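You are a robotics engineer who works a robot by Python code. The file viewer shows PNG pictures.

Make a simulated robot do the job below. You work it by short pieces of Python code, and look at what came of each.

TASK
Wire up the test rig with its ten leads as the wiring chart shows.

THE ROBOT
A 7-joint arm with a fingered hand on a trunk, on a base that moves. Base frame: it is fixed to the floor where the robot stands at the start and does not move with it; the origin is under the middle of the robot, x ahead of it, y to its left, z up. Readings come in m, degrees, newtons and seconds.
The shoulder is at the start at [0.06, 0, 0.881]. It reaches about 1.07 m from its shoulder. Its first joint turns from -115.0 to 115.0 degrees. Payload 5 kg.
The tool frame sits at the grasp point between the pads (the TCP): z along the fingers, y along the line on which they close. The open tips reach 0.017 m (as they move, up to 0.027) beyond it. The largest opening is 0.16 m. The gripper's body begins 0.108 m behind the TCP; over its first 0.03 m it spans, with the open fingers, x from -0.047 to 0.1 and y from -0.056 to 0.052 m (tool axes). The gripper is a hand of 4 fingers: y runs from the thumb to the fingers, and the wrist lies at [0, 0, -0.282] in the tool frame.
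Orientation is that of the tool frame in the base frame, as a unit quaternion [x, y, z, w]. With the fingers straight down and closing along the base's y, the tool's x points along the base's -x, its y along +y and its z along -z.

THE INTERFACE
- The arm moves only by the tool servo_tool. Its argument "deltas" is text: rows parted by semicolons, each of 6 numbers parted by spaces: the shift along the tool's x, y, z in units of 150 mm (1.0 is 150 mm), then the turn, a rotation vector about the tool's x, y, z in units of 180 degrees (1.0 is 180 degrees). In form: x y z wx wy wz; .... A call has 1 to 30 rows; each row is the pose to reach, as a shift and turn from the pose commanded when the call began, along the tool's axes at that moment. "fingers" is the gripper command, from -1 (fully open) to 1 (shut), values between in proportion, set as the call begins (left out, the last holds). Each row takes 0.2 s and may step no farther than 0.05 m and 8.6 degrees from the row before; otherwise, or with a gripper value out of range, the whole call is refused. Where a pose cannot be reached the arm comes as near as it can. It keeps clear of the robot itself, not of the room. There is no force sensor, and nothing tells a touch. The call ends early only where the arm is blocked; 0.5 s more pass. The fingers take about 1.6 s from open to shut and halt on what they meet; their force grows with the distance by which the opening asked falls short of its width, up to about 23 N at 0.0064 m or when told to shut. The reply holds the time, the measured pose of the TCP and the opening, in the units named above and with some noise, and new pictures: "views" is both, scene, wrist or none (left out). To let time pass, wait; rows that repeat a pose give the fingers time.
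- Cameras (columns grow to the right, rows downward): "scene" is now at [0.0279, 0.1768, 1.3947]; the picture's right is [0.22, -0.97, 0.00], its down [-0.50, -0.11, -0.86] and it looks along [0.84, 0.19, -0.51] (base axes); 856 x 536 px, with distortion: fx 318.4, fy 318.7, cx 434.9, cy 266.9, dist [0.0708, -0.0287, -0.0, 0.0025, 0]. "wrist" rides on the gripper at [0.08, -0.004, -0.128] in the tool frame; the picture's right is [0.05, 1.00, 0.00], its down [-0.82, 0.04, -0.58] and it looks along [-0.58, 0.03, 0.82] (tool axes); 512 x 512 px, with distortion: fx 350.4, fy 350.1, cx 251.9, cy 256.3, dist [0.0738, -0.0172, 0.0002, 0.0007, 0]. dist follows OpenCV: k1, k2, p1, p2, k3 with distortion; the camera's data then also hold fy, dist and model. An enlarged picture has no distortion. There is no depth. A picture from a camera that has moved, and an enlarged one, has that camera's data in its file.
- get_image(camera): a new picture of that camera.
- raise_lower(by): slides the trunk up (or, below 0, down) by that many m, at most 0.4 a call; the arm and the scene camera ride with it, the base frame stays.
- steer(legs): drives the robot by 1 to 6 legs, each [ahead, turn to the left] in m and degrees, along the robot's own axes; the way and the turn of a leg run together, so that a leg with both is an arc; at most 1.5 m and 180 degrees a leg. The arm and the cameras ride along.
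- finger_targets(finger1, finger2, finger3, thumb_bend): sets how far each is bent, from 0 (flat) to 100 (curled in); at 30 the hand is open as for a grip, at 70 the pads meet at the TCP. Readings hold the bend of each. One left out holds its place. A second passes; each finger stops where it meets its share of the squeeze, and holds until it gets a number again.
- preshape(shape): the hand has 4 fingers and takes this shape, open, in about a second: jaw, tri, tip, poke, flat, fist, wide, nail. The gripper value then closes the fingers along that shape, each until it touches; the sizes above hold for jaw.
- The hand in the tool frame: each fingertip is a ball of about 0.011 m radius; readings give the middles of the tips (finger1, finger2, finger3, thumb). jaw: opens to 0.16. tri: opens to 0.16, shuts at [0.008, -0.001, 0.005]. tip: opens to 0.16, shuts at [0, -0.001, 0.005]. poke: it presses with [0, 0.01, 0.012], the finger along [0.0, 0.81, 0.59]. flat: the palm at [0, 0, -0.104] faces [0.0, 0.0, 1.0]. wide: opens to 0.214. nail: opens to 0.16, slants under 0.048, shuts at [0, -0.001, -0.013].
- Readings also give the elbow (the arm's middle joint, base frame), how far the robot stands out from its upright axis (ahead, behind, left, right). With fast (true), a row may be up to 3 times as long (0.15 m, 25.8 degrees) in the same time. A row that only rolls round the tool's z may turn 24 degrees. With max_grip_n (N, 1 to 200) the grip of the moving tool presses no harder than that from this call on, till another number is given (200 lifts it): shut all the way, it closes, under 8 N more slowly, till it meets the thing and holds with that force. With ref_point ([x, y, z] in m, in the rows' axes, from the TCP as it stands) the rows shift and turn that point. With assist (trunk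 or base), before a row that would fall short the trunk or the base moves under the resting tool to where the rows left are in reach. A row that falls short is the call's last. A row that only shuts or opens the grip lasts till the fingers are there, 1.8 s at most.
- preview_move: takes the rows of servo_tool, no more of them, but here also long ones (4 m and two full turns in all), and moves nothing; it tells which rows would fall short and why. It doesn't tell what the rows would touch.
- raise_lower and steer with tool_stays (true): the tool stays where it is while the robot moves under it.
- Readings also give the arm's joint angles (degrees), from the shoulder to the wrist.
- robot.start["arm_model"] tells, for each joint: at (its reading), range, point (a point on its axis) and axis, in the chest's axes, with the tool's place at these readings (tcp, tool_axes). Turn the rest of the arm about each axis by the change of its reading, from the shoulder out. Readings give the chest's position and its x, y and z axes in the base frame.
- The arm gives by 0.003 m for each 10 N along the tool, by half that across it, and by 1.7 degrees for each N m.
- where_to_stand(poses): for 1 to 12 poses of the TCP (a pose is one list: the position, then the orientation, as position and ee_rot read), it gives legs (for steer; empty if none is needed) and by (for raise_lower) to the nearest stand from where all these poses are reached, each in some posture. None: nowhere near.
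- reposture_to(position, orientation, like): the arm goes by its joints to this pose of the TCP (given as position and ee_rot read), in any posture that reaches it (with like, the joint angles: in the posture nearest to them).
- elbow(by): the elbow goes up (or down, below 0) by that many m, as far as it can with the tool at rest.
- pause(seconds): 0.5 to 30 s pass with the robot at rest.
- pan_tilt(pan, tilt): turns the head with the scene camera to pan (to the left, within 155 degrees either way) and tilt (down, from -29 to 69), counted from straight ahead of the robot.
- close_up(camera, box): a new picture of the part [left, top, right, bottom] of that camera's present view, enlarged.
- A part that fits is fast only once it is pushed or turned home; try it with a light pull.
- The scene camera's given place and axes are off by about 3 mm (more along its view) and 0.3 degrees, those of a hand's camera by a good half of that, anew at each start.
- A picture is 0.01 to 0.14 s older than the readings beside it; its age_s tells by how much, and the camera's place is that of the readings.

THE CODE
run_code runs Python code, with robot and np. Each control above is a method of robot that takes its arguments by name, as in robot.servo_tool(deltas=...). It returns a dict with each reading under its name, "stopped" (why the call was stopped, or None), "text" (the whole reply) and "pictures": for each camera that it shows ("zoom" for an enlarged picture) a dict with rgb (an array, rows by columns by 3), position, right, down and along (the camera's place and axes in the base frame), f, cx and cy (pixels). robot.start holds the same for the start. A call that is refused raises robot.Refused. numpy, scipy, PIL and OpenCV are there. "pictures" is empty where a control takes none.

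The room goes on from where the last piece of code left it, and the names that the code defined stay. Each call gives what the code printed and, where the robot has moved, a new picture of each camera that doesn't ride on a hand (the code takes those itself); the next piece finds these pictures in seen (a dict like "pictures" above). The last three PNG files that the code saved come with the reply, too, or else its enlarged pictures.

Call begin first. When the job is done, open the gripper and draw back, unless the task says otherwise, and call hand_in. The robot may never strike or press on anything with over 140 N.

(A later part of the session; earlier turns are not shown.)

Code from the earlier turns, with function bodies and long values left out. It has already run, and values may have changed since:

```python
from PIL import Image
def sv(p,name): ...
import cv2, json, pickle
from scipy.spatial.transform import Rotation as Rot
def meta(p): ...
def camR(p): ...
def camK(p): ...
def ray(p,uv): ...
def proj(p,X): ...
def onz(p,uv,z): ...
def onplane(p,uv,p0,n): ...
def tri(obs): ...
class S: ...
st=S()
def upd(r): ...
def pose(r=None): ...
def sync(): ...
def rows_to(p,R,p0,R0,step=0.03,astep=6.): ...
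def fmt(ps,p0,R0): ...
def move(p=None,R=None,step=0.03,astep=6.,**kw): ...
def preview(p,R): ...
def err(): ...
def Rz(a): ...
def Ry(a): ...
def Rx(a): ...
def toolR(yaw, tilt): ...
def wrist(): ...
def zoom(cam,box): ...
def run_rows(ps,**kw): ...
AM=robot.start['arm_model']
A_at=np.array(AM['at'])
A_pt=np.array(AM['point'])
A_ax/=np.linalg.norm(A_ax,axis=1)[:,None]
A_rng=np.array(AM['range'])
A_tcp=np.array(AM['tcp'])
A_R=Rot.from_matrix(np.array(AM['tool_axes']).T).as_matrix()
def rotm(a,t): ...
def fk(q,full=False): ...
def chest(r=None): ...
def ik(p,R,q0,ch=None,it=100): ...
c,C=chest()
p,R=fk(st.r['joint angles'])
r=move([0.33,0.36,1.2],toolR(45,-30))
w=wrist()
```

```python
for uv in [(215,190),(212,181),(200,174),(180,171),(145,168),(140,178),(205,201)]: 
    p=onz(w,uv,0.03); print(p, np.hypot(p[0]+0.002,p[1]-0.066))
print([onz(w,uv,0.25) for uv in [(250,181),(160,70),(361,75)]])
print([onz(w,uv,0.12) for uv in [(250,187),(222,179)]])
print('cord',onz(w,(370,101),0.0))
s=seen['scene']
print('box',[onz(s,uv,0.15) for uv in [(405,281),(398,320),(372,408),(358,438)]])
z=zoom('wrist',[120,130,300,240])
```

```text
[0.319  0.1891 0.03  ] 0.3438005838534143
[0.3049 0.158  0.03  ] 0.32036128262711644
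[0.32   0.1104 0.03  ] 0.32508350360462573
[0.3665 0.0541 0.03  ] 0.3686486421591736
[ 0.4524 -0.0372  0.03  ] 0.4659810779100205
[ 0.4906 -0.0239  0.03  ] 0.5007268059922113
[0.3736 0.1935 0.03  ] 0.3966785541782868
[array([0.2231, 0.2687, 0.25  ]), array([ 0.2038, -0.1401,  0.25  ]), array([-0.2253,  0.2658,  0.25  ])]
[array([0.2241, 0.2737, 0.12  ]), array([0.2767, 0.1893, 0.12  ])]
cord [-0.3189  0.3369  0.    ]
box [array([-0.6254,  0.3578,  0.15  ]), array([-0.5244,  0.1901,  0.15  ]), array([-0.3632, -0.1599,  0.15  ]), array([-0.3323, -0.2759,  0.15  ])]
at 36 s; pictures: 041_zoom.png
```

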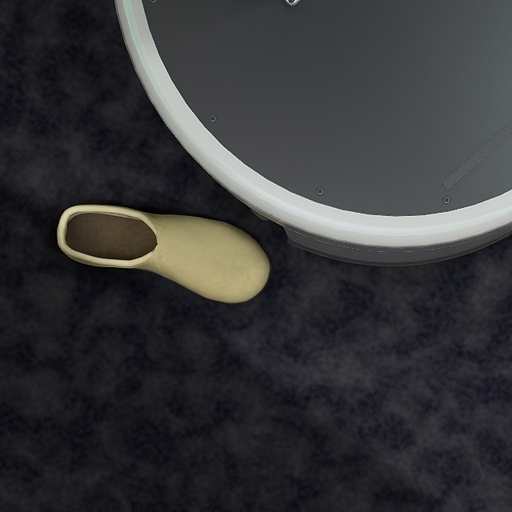

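```python
sync()
r=upd(robot.steer(legs=[[0,18],[0.11,0]])); print(r['text']); sync()
w=wrist(); sv(w,'a')
```

```text
STOPPED: stopped in leg 1: the robot was blocked (the scanner: something stands in the base's way); the commanded pose is now the measured one
clock: 37.6
position: [0.3281, 0.3612, 1.2051]
ee_rot: [-0.374, 0.891, -0.102, -0.238]
gripper_width: 0.1598
shape: jaw
bend: [30.0, 30.0, 30.0, 30.0]
fingertips: [[0.0303, 0.0902, 0.0057], [-0.0002, 0.0894, 0.0063], [-0.0298, 0.0893, 0.0062], [-0.0001, -0.0913, 0.0038]]
joint angles: [30.9, 19.6, -25.4, 91.5, -42.1, 124.6, -147.1]
elbow: [0.102, 0.2549, 1.5335]
trunk travel left (down, up): [-0.79, 0.2]
robot x, y, heading: [0.0017, 0.0682, 89.5]
stands out: [0.465, 0.302, 0.345, 0.48]
chest position: [0.001, 0.0667, 1.1882]
chest axes: [[0.0107, 0.9999, 0.0001], [-0.9999, 0.0107, -0.0001], [-0.0001, -0.0001, 1.0]]
head pan, tilt: [40.0, 68.7]
stopped in leg 1: the robot was blocked (the scanner: something stands in the base's way); the commanded pose is now the measured one
at 38 s; pictures: scene, a.png
```

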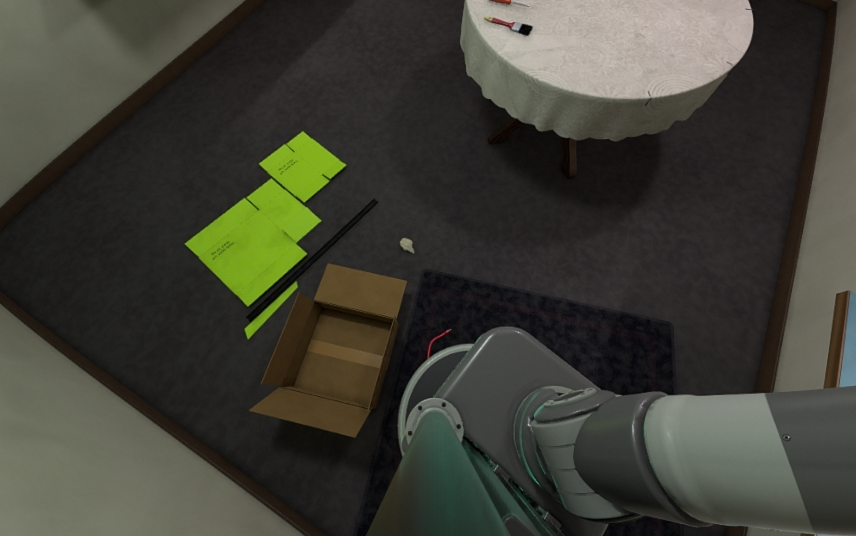

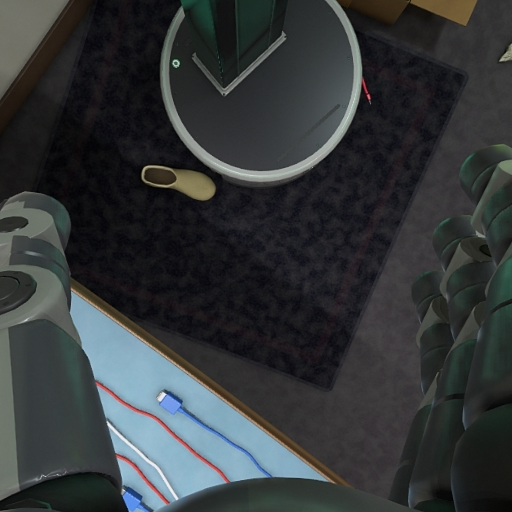

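```python
def base(): return st.r['robot x, y, heading']
r=upd(robot.steer(legs=[[-0.08,0]])); print(base())
if not r['stopped']:
    r=upd(robot.steer(legs=[[0,20]])); print(base())
if not r['stopped']:
    r=upd(robot.steer(legs=[[0.13,0]])); print(base())
sync()
w=wrist(); sv(w,'a')
```

```text
[-0.0003, -0.014, 89.1]
[0.004, -0.0112, 109.5]
[-0.0409, 0.11, 109.4]
at 42 s; pictures: scene, a.png
```

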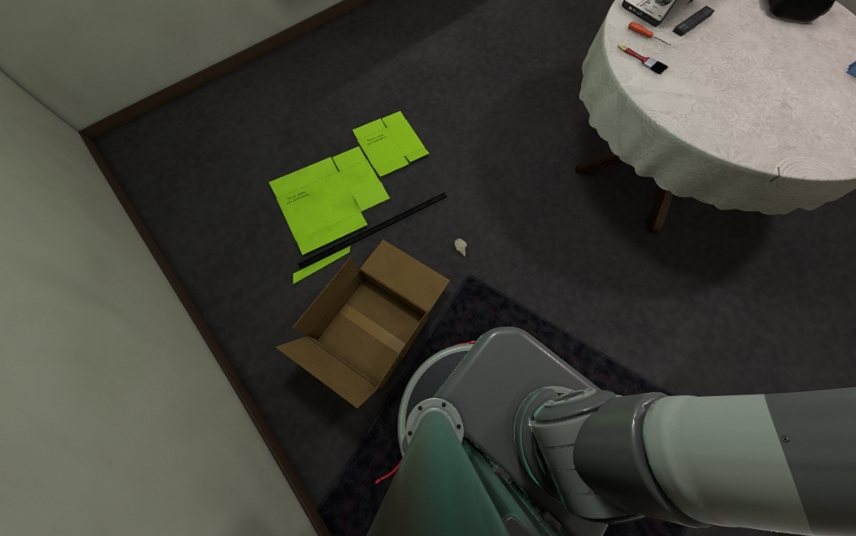

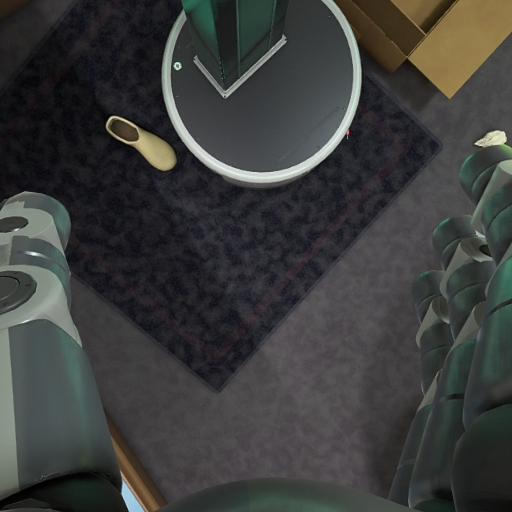

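```python
r=upd(robot.steer(legs=[[0.03,-19],[0.10,0]])); print(base())
if not r['stopped']:
    r=upd(robot.steer(legs=[[0.12,-15],[0.16,0]])); print(base())
sync()
w=wrist(); sv(w,'a')
r=robot.pan_tilt(pan=110,tilt=65)
```

```text
[-0.0471, 0.2413, 90.2]
[0.0042, 0.5125, 75.3]
at 49 s; pictures: scene, a.png
```

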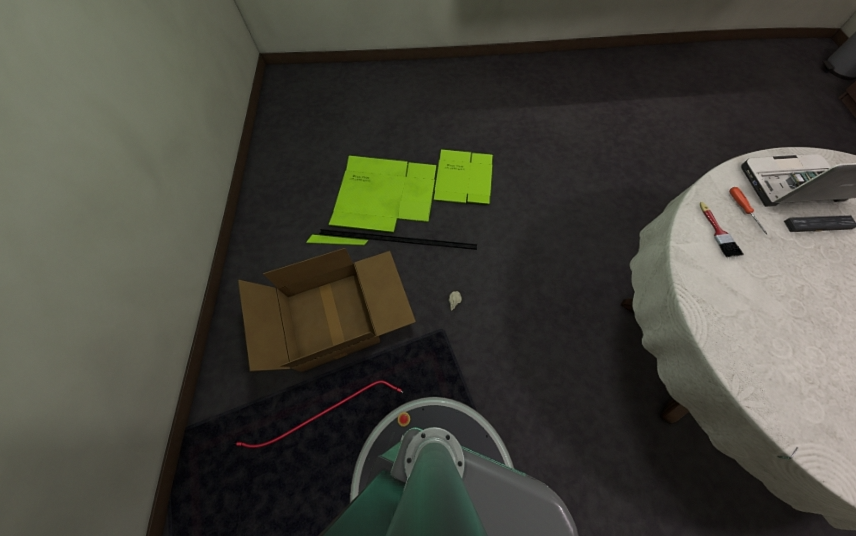

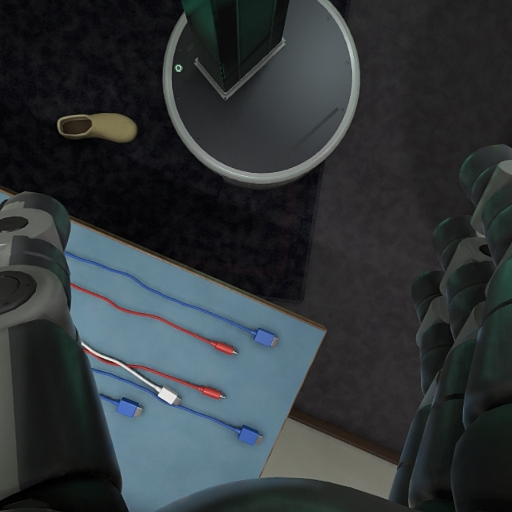

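```python
print('cord tip',onz(seen['scene'],(402,392),0.005),'toe',onz(w,(137,128),0.03))
r=upd(robot.steer(legs=[[0,-65.3]])); print(base()); sync(); print(pose()[0])
r=robot.pan_tilt(pan=-5,tilt=42)
```

```text
cord tip [-0.3153  0.3209  0.005 ] toe [0.3208 0.1919 0.03  ]
[0.0101, 0.5119, 10.5]
[0.3573 0.2496 1.2338]
at 54 s; pictures: scene
```

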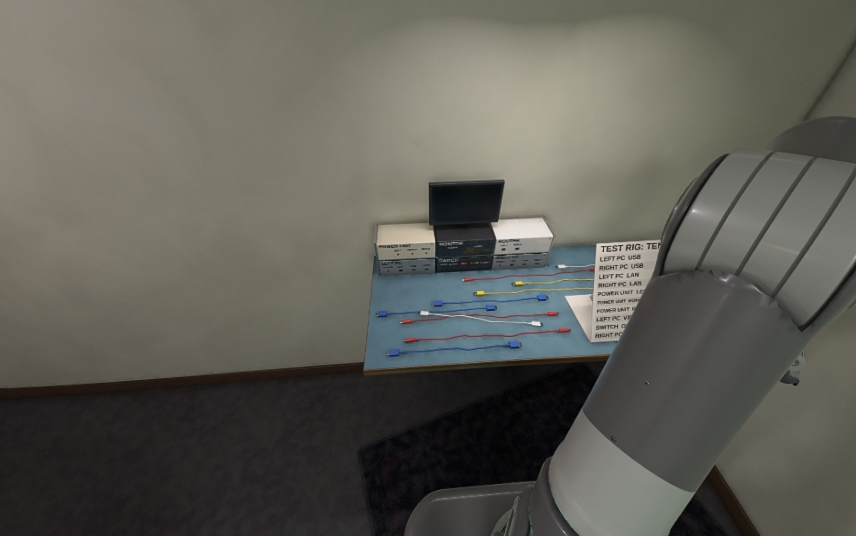

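```python
st.r=robot.pause(seconds=1.0); sync()
cam=seen['scene']['position']; print(cam)
tp=np.array([0.42,0.72,1.42]); v=tp-cam; v/=np.linalg.norm(v)
zt=np.array([0.0,1,0]); zt=zt-v*(zt@v); zt/=np.linalg.norm(zt)
for sg in (1,-1):
    Rt=np.array([sg*v,np.cross(zt,sg*v),zt]).T
    print(preview(tp,Rt)); print(ik(tp,Rt,st.r['joint angles']))
```

```text
[0.0027 0.6639 1.6779]
would fall short: row 1 (row 1: joint 6 at its end (1 is at the shoulder); short by 0.433 m and 133.0 degrees; another posture of the arm reaches the last pose; with assist the robot looks for a place from which the rows are in reach)
fingertips at the last pose, as now bent (base frame): [[0.397, 0.73, 1.329], [0.371, 0.726, 1.345], [0.346, 0.723, 1.36], [0.467, 0.724, 1.499]]
(array([   4.0766,  121.5694, -147.    ,  122.3401, -123.308 ,  126.6148, -172.    ]), np.float64(0.15871731619611143))
every row is in reach
fingertips at the last pose, as now bent (base frame): [[0.44, 0.723, 1.514], [0.466, 0.726, 1.498], [0.491, 0.73, 1.482], [0.37, 0.724, 1.343]]
(array([  19.5383,   -1.2096,   -3.1203,  121.6587,   32.3583,  136.4123, -140.6565]), np.float64(5.3342876230250565e-06))
at 55 s; pictures: scene
```

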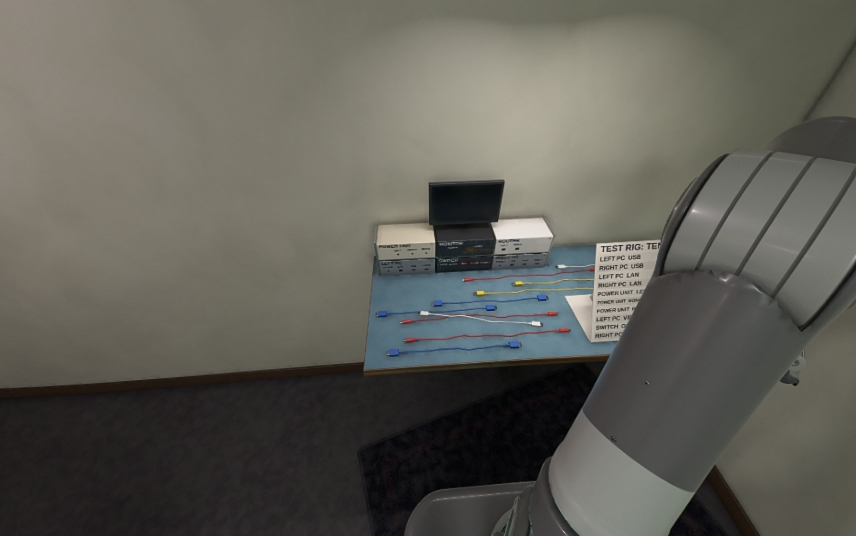

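```python
r=move(tp,Rt); print(err(), r['joint angles'])
r=robot.pan_tilt(pan=-5,tilt=32)
def fingers(v,n=1,**kw):
    return upd(robot.servo_tool(deltas='; '.join(['0 0 0 0 0 0']*n),fingers=float(v),**kw))
def zoomat(cam,p,X,half):
    uv=proj(p,X); return zoom(cam,[uv[0]-half,uv[1]-half*(536/856 if cam=='scene' else 1),uv[0]+half,uv[1]+half*(536/856 if cam=='scene' else 1)])
def scene(): return robot.get_image(camera='scene')['pictures']['scene']
r=upd(robot.preshape(shape='nail')); print(r['text'])
s=scene(); ims=[]
for v_ in (0.2,0.55,0.7,0.85):
    r=fingers(v_); print(v_,r['gripper_width'],r['bend'],r['fingertips'])
    z=zoomat('scene',s,st.cp+st.cR@np.array([0,0.015,-0.04]),110); ims.append(z)
def grid(ims,n,name,sc=1):
    ims=[i['rgb'] if isinstance(i,dict) else i for i in ims]
    h=max(i.shape[0] for i in ims);w_=max(i.shape[1] for i in ims)
    G=np.zeros((h*((len(ims)+n-1)//n),w_*n,3),np.uint8)
    for k,i in enumerate(ims): G[k//n*h:k//n*h+i.shape[0],k%n*w_:k%n*w_+i.shape[1]]=i
    if sc!=1: G=cv2.resize(G,None,fx=sc,fy=sc,interpolation=cv2.INTER_AREA)
    Image.fromarray(G).save(name+'.png')
grid(ims,2,'a'); w=wrist(); sv(w,'b')
```

```text
(array([-1.7,  0.7,  3.1]), array([ 0.3512, -0.0443,  0.035 ])) [35.3, -1.0, 12.5, 122.2, 31.8, 137.2, -142.2]
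clock: 60.9
position: [0.4197, 0.7198, 1.4212]
ee_rot: [0.153, 0.667, 0.692, -0.231]
gripper_width: 0.1598
shape: nail
bend: [3.0, 30.0, 3.0, 28.0]
fingertips: [[0.0302, 0.1229, -0.0143], [-0.0002, 0.0894, 0.0063], [-0.03, 0.1227, -0.0141], [0.0001, -0.0927, 0.0047]]
joint angles: [35.4, -0.9, 12.5, 122.3, 31.9, 137.0, -142.2]
elbow: [0.0975, 0.5181, 1.5687]
trunk travel left (down, up): [-0.79, 0.2]
robot x, y, heading: [0.0101, 0.5119, 10.5]
stands out: [0.548, 0.302, 0.345, 0.345]
chest position: [0.0069, 0.5127, 1.1873]
chest axes: [[0.9836, 0.1803, 0.0], [-0.1803, 0.9836, 0.0], [0.0, 0.0, 1.0]]
head pan, tilt: [-5.0, 32.1]
0.2 0.0652 [3.0, 57.0, 3.0, 51.0] [[0.03, 0.1218, -0.0132], [-0.0001, 0.0397, -0.0003], [-0.0307, 0.1222, -0.013], [-0.0001, -0.0428, 0.0011]]
0.55 0.0372 [3.0, 66.0, 3.0, 50.0] [[0.0298, 0.1224, -0.0118], [0.0004, 0.0278, -0.0119], [-0.0302, 0.1221, -0.0126], [-0.0003, -0.0328, -0.0138]]
0.7 0.0235 [3.0, 70.0, 3.0, 54.0] [[0.0303, 0.1218, -0.0131], [-0.0001, 0.0219, -0.0121], [-0.0297, 0.1222, -0.0127], [0.0002, -0.0256, -0.0137]]
0.85 0.0116 [1.0, 72.0, 1.0, 58.0] [[0.0303, 0.1242, -0.0148], [0.0005, 0.0159, -0.0122], [-0.0304, 0.1252, -0.015], [0.0002, -0.0194, -0.0131]]
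at 68 s; pictures: scene, a.png, b.png
```

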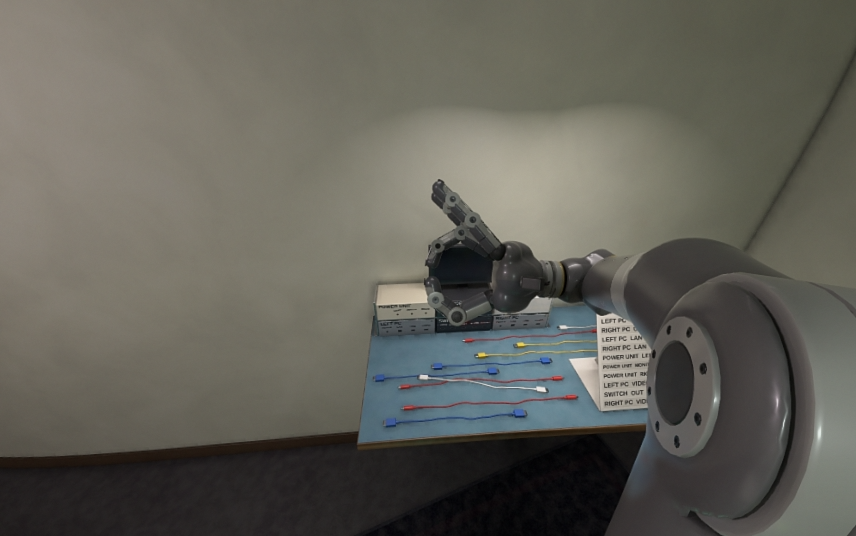

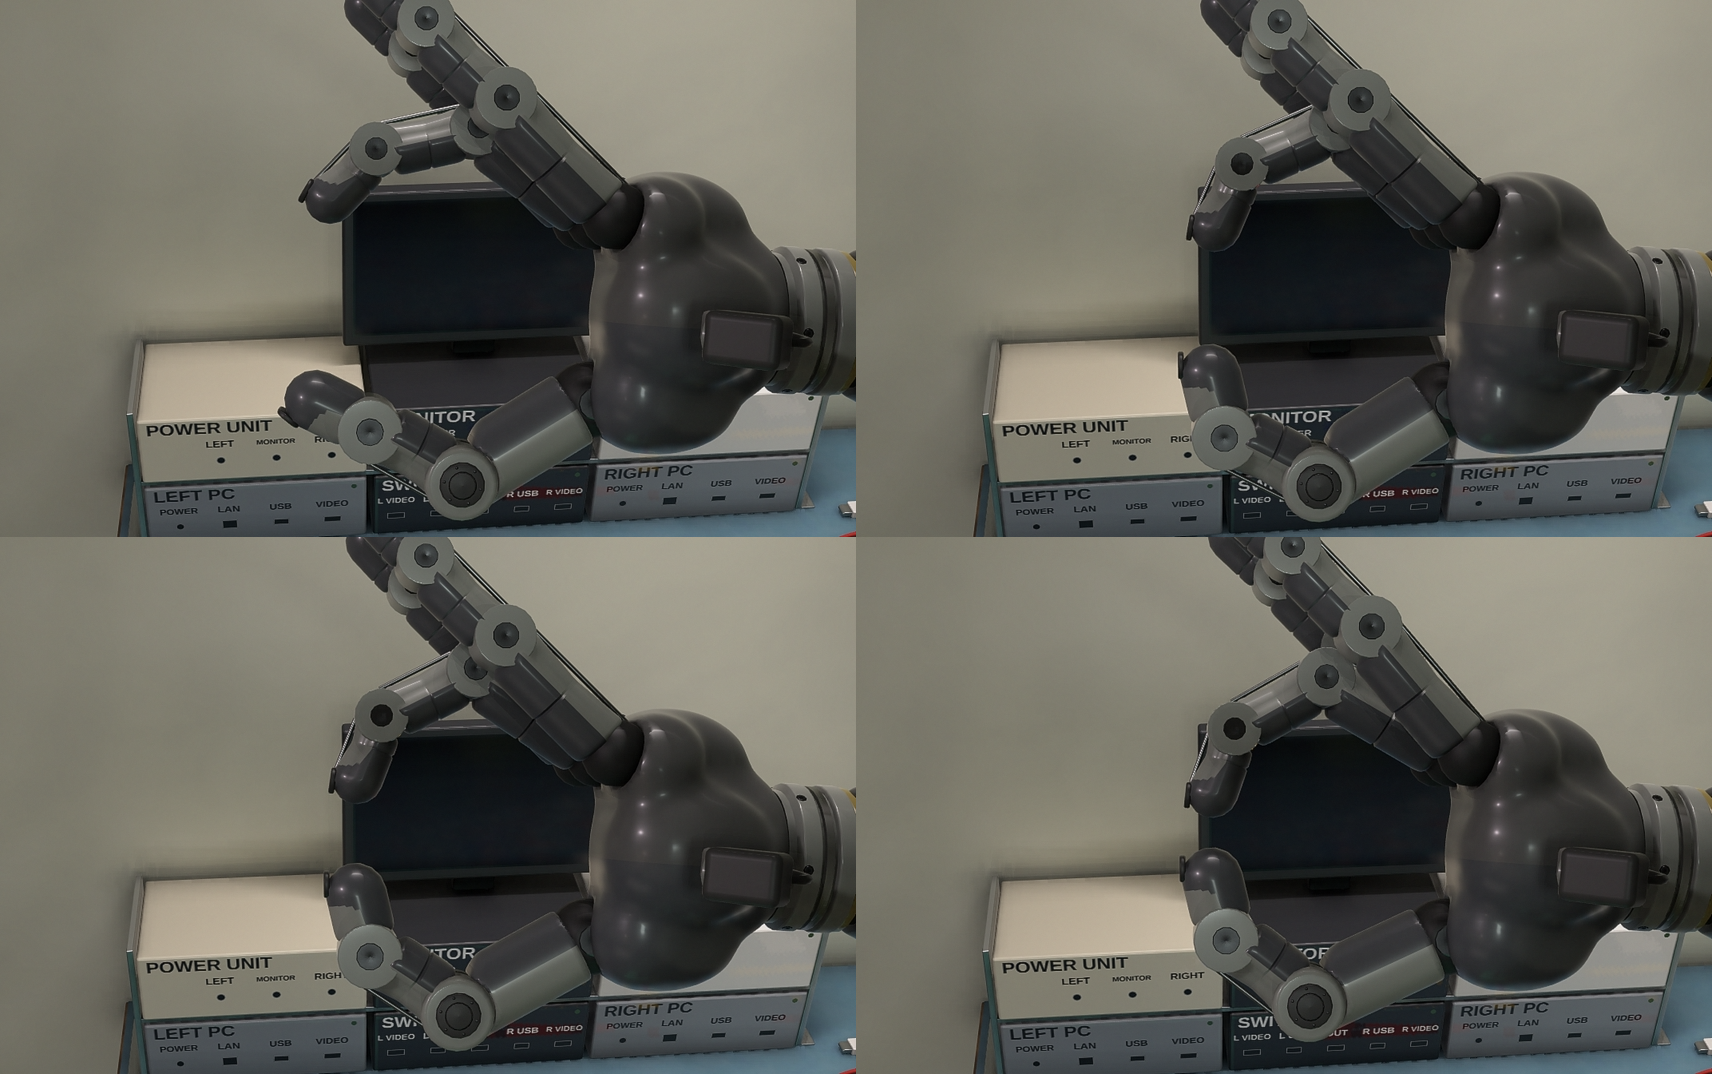

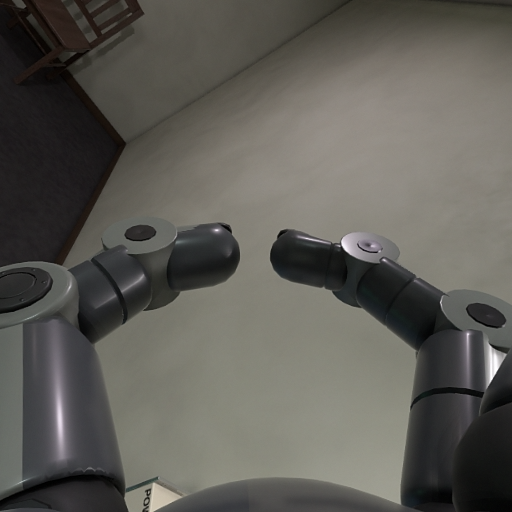

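```python
ims=[];ws=[]
for sh,vs in (('tip',(0.5,0.7,0.85)),('tri',(0.7,)),('jaw',(0.7,)),('poke',(None,))):
    r=upd(robot.preshape(shape=sh))
    for v_ in vs:
        if v_ is not None: r=fingers(v_)
        print(sh,v_,r['gripper_width'],r['bend'],r['fingertips'])
        z=zoomat('scene',s,st.cp+st.cR@np.array([0,0.015,-0.04]),110); ims.append(z); ws.append(wrist())
grid(ims,2,'a'); grid(ws,3,'b')
```

```text
tip 0.5 0.0391 [4.0, 61.0, 4.0, 60.0] [[0.0302, 0.1213, -0.0117], [-0.0001, 0.0285, 0.0063], [-0.0302, 0.1209, -0.0119], [-0.0002, -0.0327, 0.0042]]
tip 0.7 0.0222 [2.0, 66.0, 2.0, 64.0] [[0.0303, 0.1237, -0.0137], [0.0001, 0.0188, 0.0059], [-0.0297, 0.124, -0.0143], [0.0002, -0.0229, 0.0045]]
tip 0.85 0.0108 [3.0, 68.0, 3.0, 67.0] [[0.0302, 0.1216, -0.0122], [-0.0004, 0.0136, 0.0061], [-0.0303, 0.1225, -0.0123], [-0.0003, -0.0169, 0.0038]]
tri 0.7 0.0233 [64.0, 64.0, 5.0, 64.0] [[0.0295, 0.0217, 0.0061], [0.0003, 0.0222, 0.0062], [-0.0303, 0.119, -0.0103], [0.0002, -0.0248, 0.0049]]
jaw 0.7 0.0253 [65.0, 65.0, 65.0, 63.0] [[0.0303, 0.0212, 0.0054], [-0.0002, 0.0209, 0.006], [-0.0298, 0.0209, 0.0055], [-0.0004, -0.0247, 0.0033]]
poke None 0.0 [80.0, 79.0, 80.0, 100.0] [[0.0299, 0.0118, -0.0364], [-0.0008, 0.0147, -0.0335], [-0.0297, 0.0121, -0.0342], [0.0007, 0.0061, 0.0031]]
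at 83 s; pictures: scene, a.png, b.png
```

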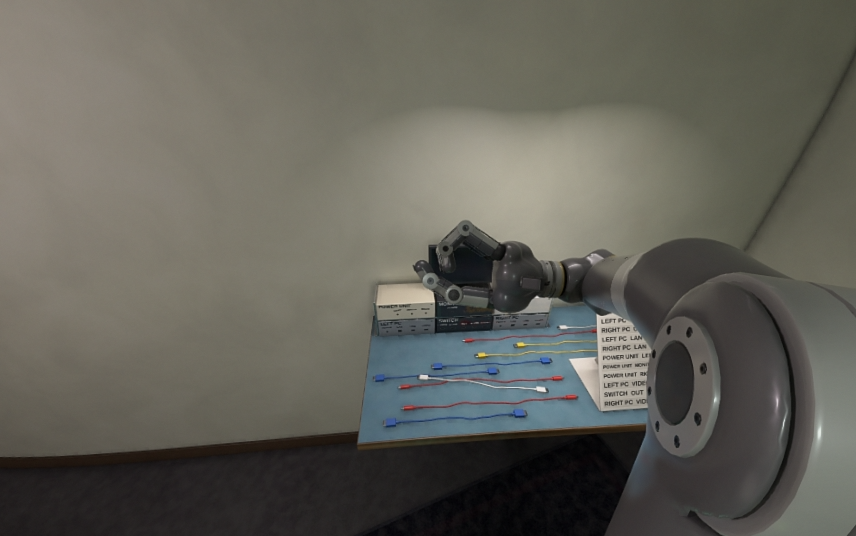

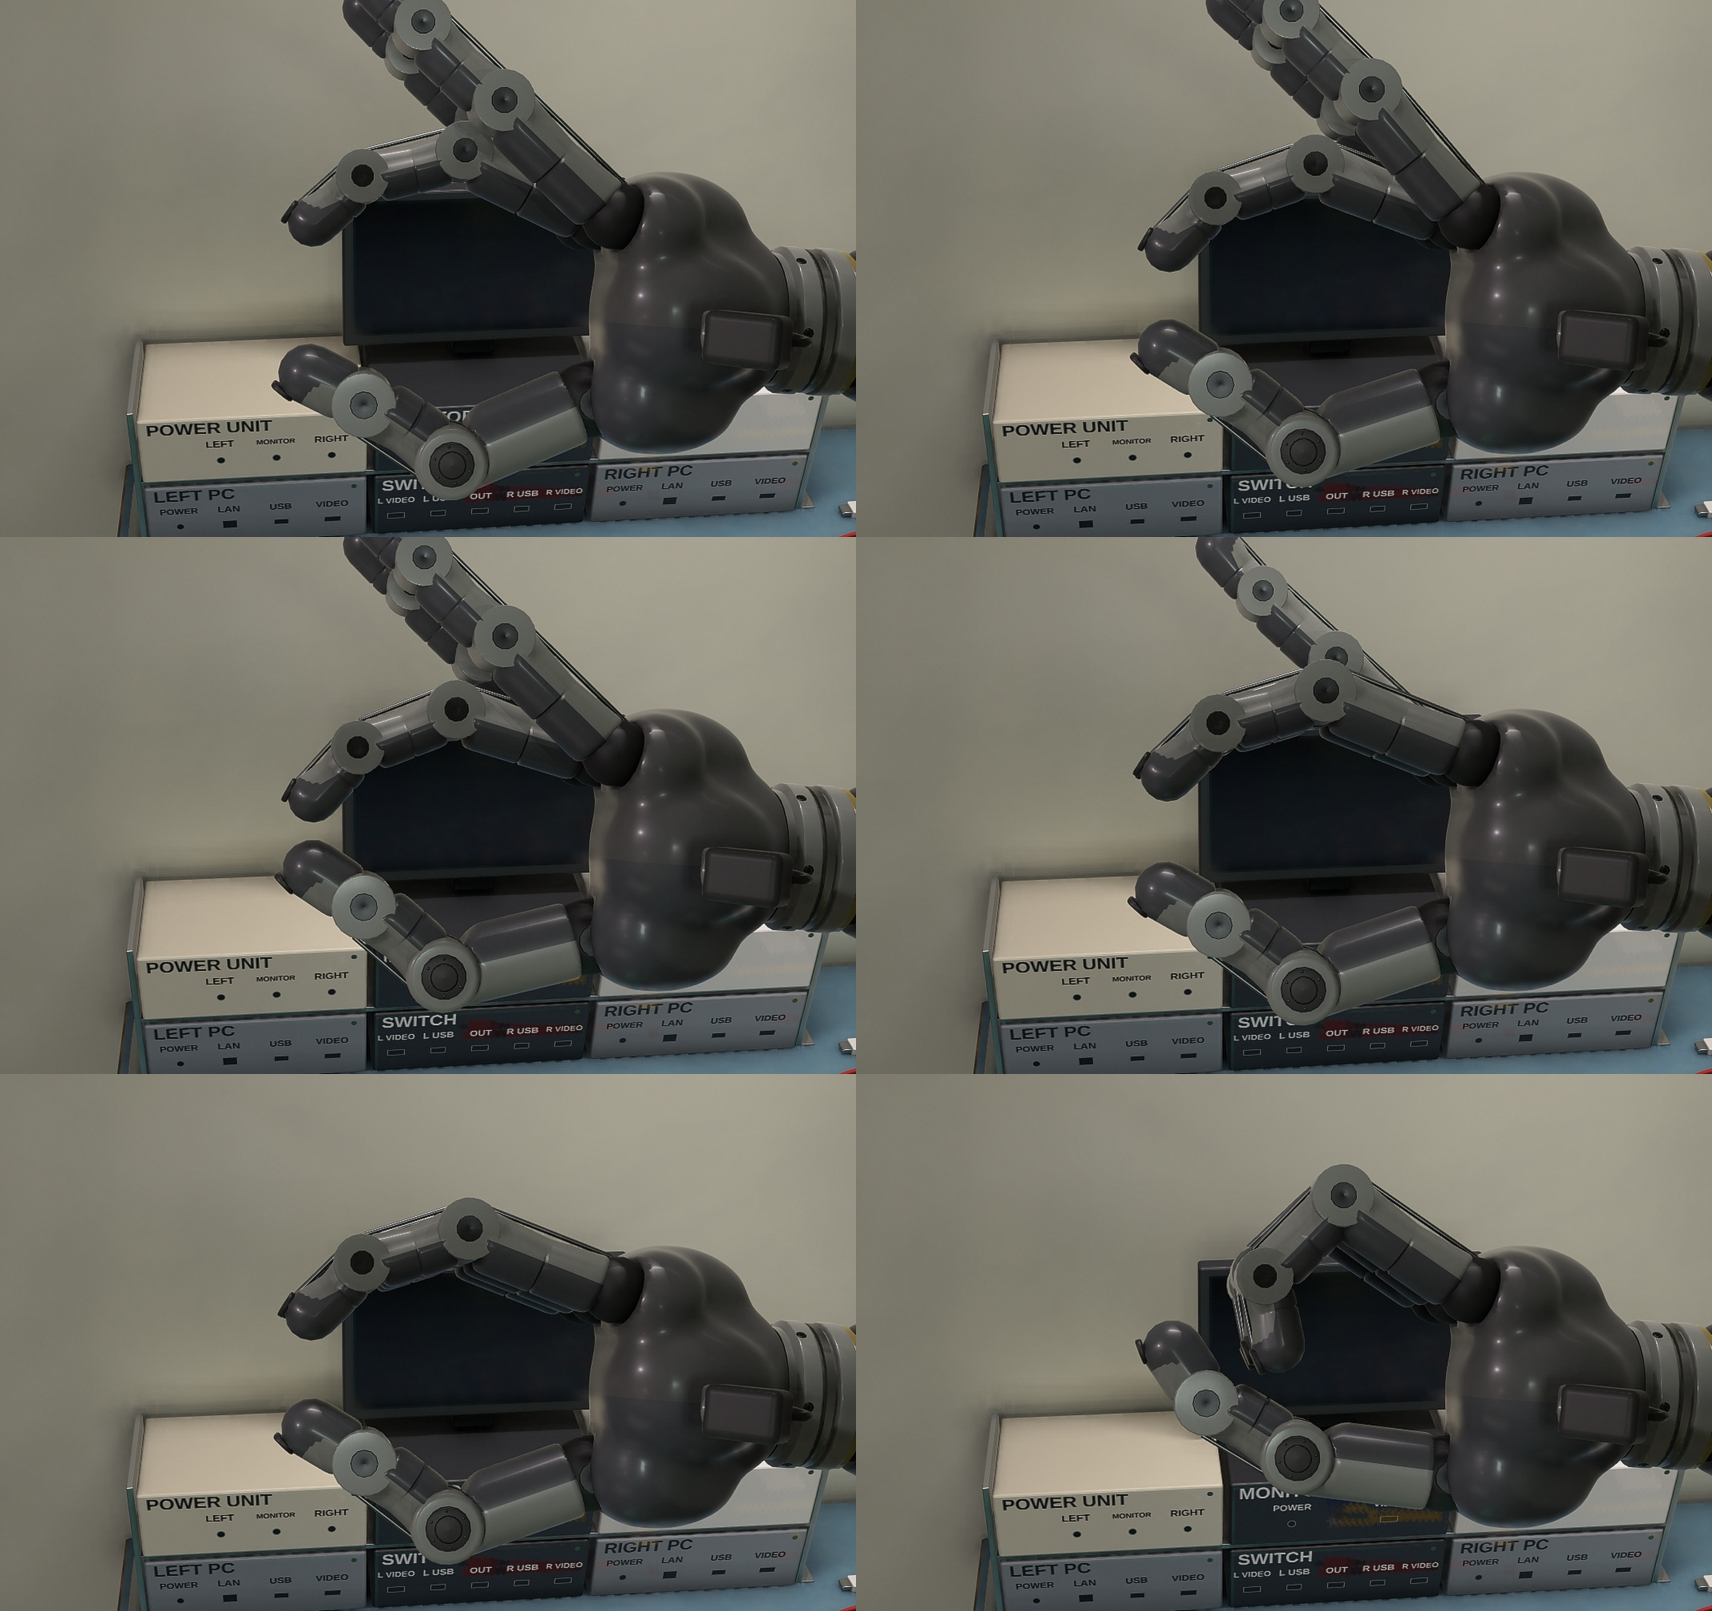

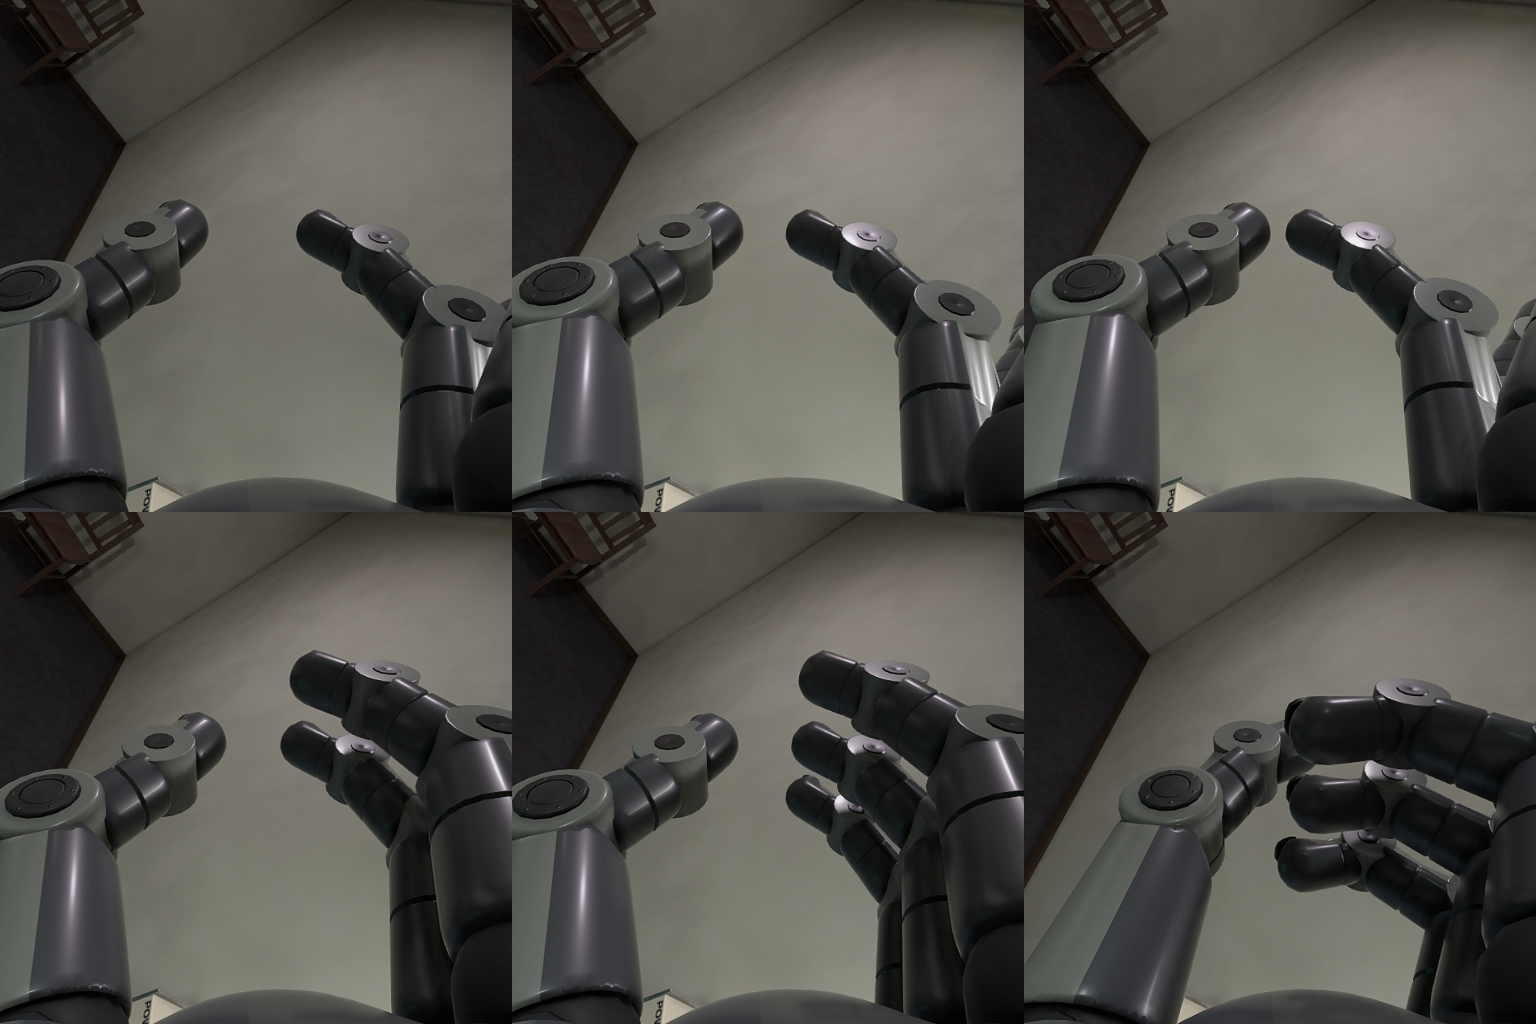

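```python
r=upd(robot.preshape(shape='tip'))
TH=9.8
def B2W(p): return Rz(TH)@np.array(p,float)
def W2B(p): return (Rz(-TH)@np.array(p,float).T).T
def bR(yaw,tilt): return toolR(TH+yaw,tilt)
def settle(t=0.5):
    st.r=robot.pause(seconds=t); return st.r
tgt=B2W([0.70,0.62,1.10]); print(preview(tgt,bR(0,-20)))
r=move(B2W([0.62,0.62,1.25]),bR(0,-10)); print(err(),r['joint angles'])
r=move(tgt,bR(0,-20)); print(err(),r['joint angles'])
w=wrist()
def svr(p,name): Image.fromarray(np.ascontiguousarray(p['rgb'][::-1,::-1])).save(name+'.png')
svr(w,'a')
```

```text
every row is in reach
fingertips at the last pose, as now bent (base frame): [[0.539, 0.844, 1.121], [0.566, 0.818, 1.094], [0.594, 0.853, 1.1], [0.596, 0.644, 1.094]]
(array([-0.523 ,  0.7172,  1.3   ]), array([-0.0261, -0.3317,  0.1069])) [6.9, 15.1, 23.6, 85.1, -38.8, 110.1, -108.2]
(array([-2.4556,  1.2005,  1.8   ]), array([ 0.0814,  0.1229, -0.0296])) [3.1, 39.6, 20.9, 72.5, -42.4, 108.6, -107.3]
at 90 s; pictures: scene, a.png
```

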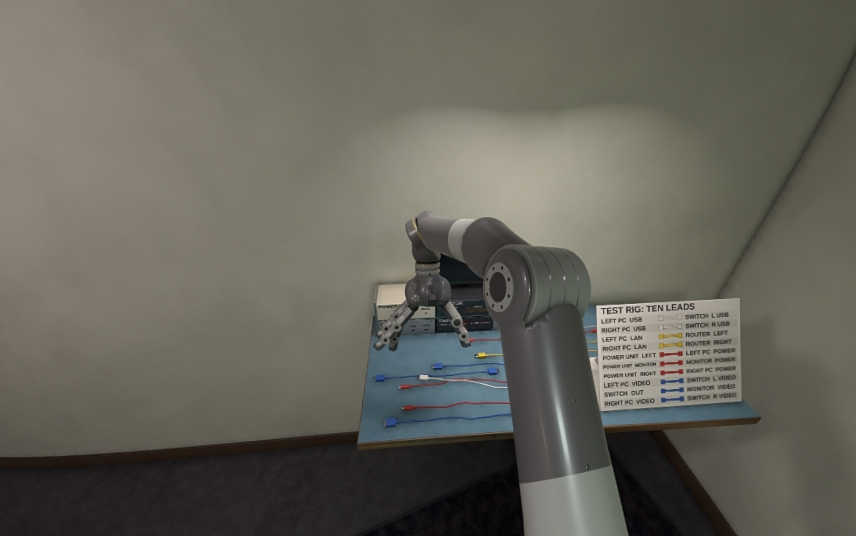

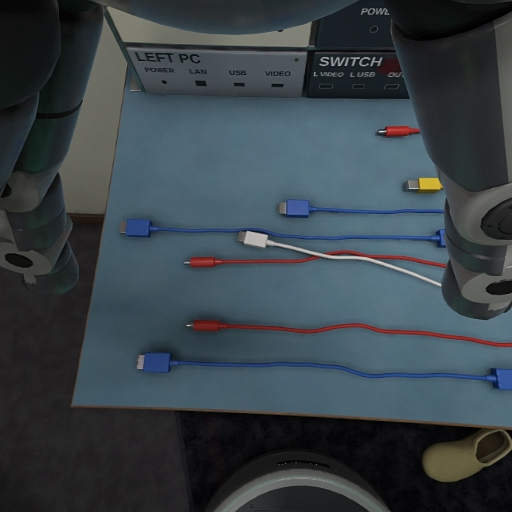

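```python
ZT=0.850
def ortho(p,Xr,Yr,z,res=0.001,grid_=0.05,lab=True):
    Xs=np.arange(Xr[1],Xr[0],-res);Ys=np.arange(Yr[1],Yr[0],-res)
    XX,YY=np.meshgrid(Xs,Ys,indexing='ij')
    W=(Rz(TH)@np.stack([XX.ravel(),YY.ravel(),np.full(XX.size,z)])).T
    uv=fproj(p,W).reshape(XX.shape+(2,)).astype(np.float32)
    im=cv2.remap(p['rgb'],uv[...,0],uv[...,1],cv2.INTER_CUBIC)
    if grid_:
        for x in np.arange(np.ceil(Xr[0]/grid_)*grid_,Xr[1],grid_):
            i=int(round((Xr[1]-x)/res)); cv2.putText(im,'%.3f'%x,(2,i+4),0,0.4,(255,255,0),1)
            for y in np.arange(np.ceil(Yr[0]/grid_)*grid_,Yr[1],grid_):
                j=int(round((Yr[1]-y)/res)); cv2.drawMarker(im,(j,i),(255,255,0),cv2.MARKER_CROSS,5,1)
        for y in np.arange(np.ceil(Yr[0]/grid_)*grid_,Yr[1],grid_):
            j=int(round((Yr[1]-y)/res)); cv2.putText(im,'%.2f'%y,(j-15,im.shape[0]-4),0,0.4,(255,255,0),1)
    return im
def fproj(p,W):
    K,D=camK(p); c=(np.atleast_2d(W)-np.array(p['position']))@camR(p)
    zc=np.where(c[:,2]>1e-3,c[:,2],np.nan); x=c[:,0]/zc;y=c[:,1]/zc;r2=x*x+y*y
    r2=np.where(r2<3.5,r2,np.nan)
    k=1+D[0]*r2+D[1]*r2*r2+D[4]*r2**3
    xd=x*k+2*D[2]*x*y+D[3]*(r2+2*x*x); yd=y*k+D[2]*(r2+2*y*y)+2*D[3]*x*y
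    return np.nan_to_num(np.stack([K[0,0]*xd+K[0,2],K[1,1]*yd+K[1,2]],1),nan=-1e4)
SV=[w]
for tg in ([0.74,0.45,1.14],[0.80,0.28,1.18],[0.92,0.12,1.2]):
    r=move(B2W(tg),bR(0,-20)); print(err(),r['joint angles']); settle(); SV.append(wrist())
grid([ortho(p,(0.58,1.12),(-0.15,0.85),ZT+0.006,0.0012) for p in SV],2,'a')
grid([p['rgb'][::-1,::-1] for p in SV],2,'b')
```

```text
(array([0.0924, 0.3114, 0.5   ]), array([ 0.2132, -0.0924, -0.046 ])) [13.1, 43.1, 15.1, 59.3, -52.2, 122.2, -131.5]
['out of reach, approached as far as the arm can: row 5 (row 5: joint 7 at its end (1 is at the shoulder); short by 0.007 m and 0.0 degrees)']
(array([0., 0., 0.]), array([0., 0., 0.])) [16.5, 60.6, 12.8, 22.4, -85.3, 159.5, -172.3]
['out of reach, approached as far as the arm can: row 1 (row 1: joint 6, 7 at its end (1 is at the shoulder); short by 0.027 m and 0.0 degrees)']
(array([0., 0., 0.]), array([0., 0., 0.])) [20.4, 62.1, 32.7, 22.3, -106.5, 164.5, -173.6]
at 96 s; pictures: scene, a.png, b.png
```

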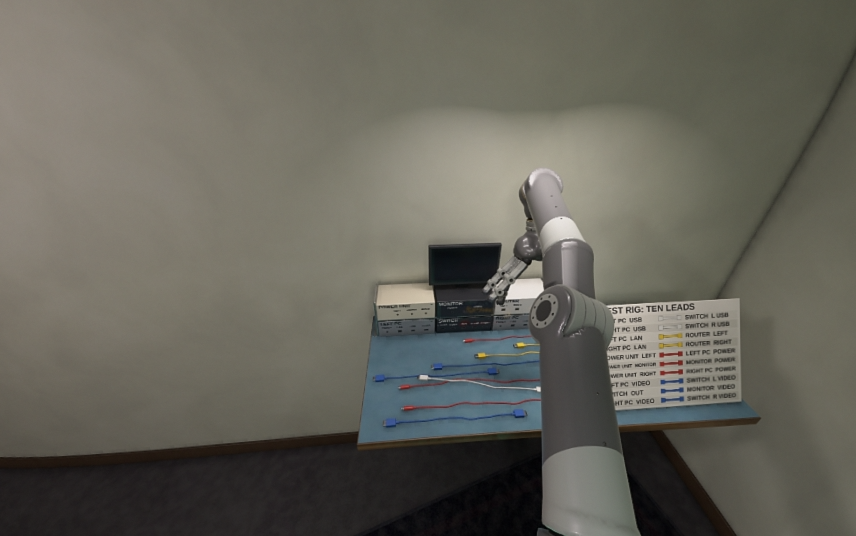

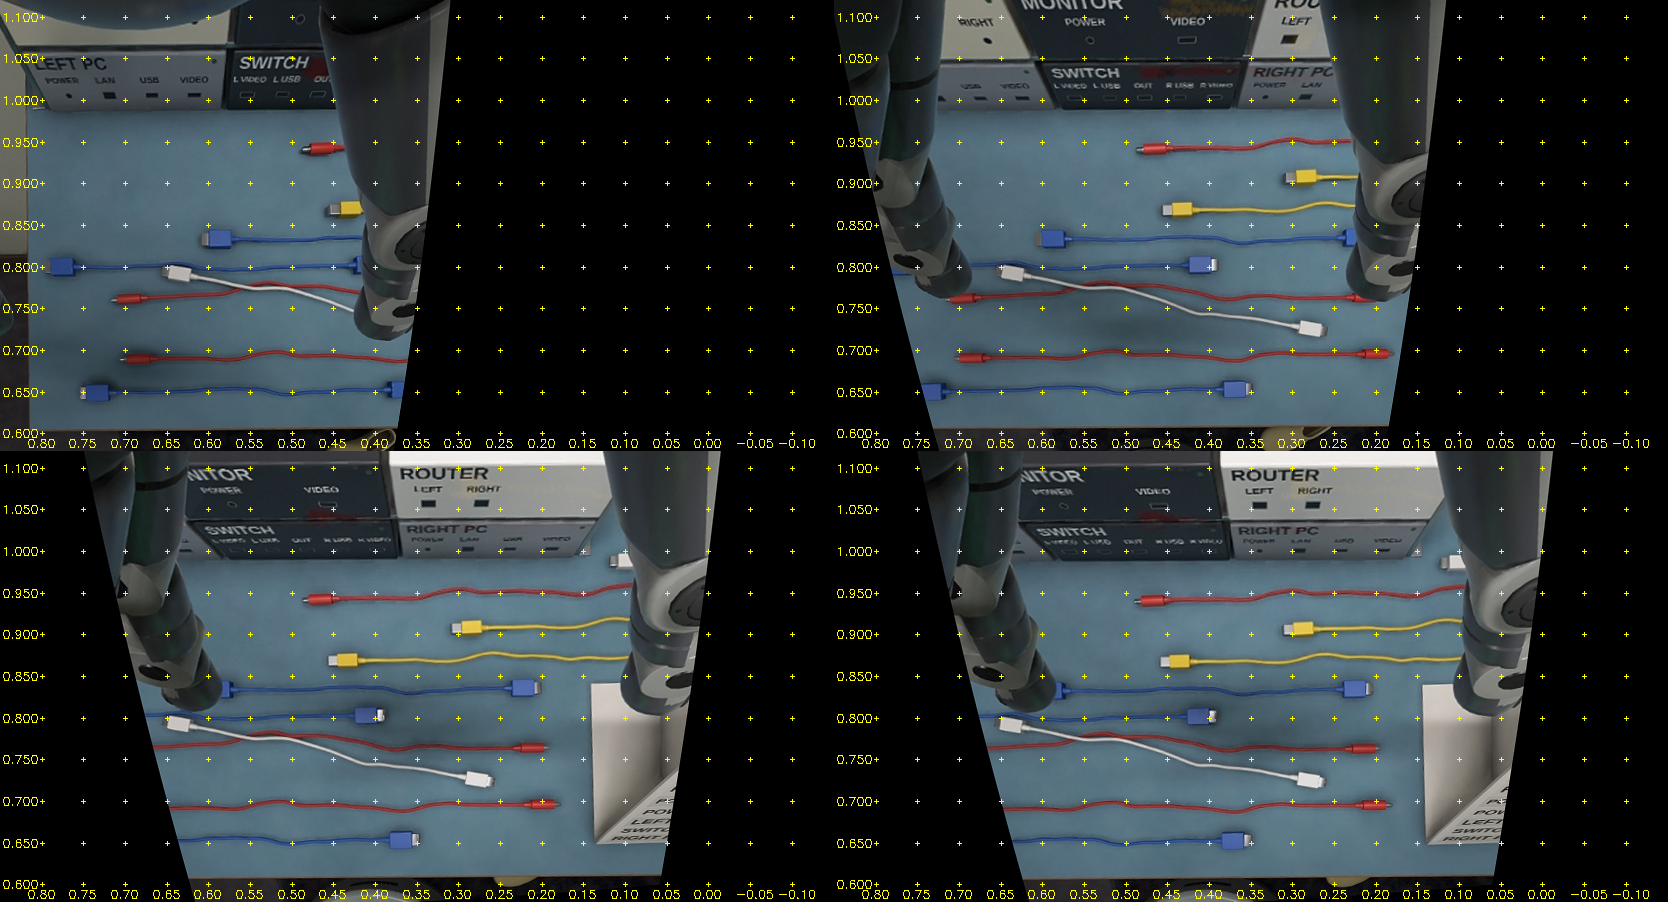

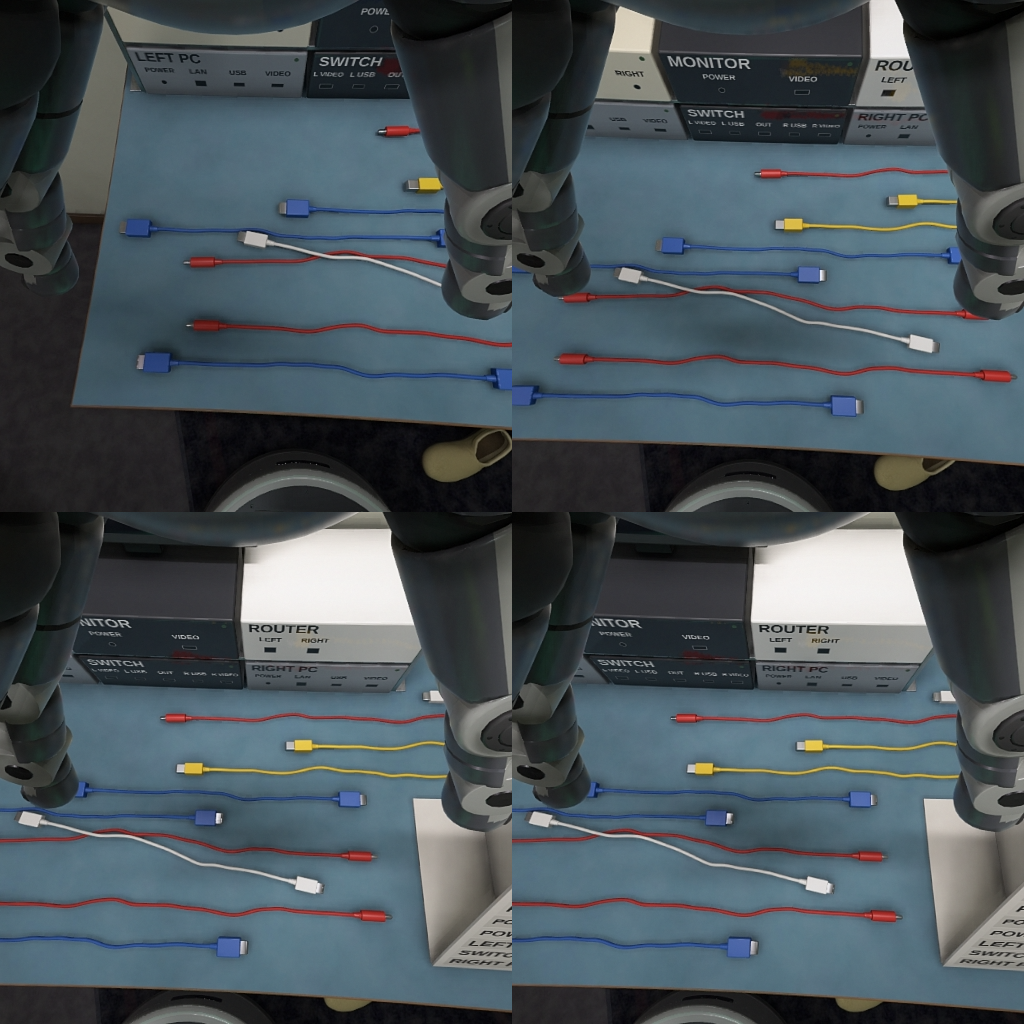

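```python
settle(); sync()
r=move(B2W([0.74,0.40,1.12]),bR(0,10)); print(err(),r['joint angles'])
r=move(B2W([0.80,0.40,0.95]),bR(0,25)); print(err(),r['joint angles']); settle()
w=wrist(); svr(w,'a')
def zw(X,half=45,w_=None):
    uv=fproj(w_ or w,B2W(X))[0]; return zoom('wrist',[uv[0]-half,uv[1]-half,uv[0]+half,uv[1]+half])
def rr(p): return np.ascontiguousarray(p['rgb'][::-1,::-1])
zs=[zw(X) for X in ([0.868,0.435,0.856],[0.905,0.29,0.856],[0.942,0.47,0.856],[0.99,0.455,0.875],[0.99,0.36,0.875],[0.99,0.29,0.875])]
grid([rr(z) for z in zs],3,'b')
```

```text
(array([-0.818 ,  0.8818, -0.4   ]), array([-0.1421, -0.3802,  0.0916])) [64.6, 54.4, 87.5, 95.5, -86.7, 90.3, -86.9]
(array([0.6575, 0.2692, 0.8   ]), array([-0.1846, -0.4104, -0.3283])) [63.0, 70.2, 76.7, 105.3, -110.1, 63.3, -60.0]
at 101 s; pictures: scene, a.png, b.png
```

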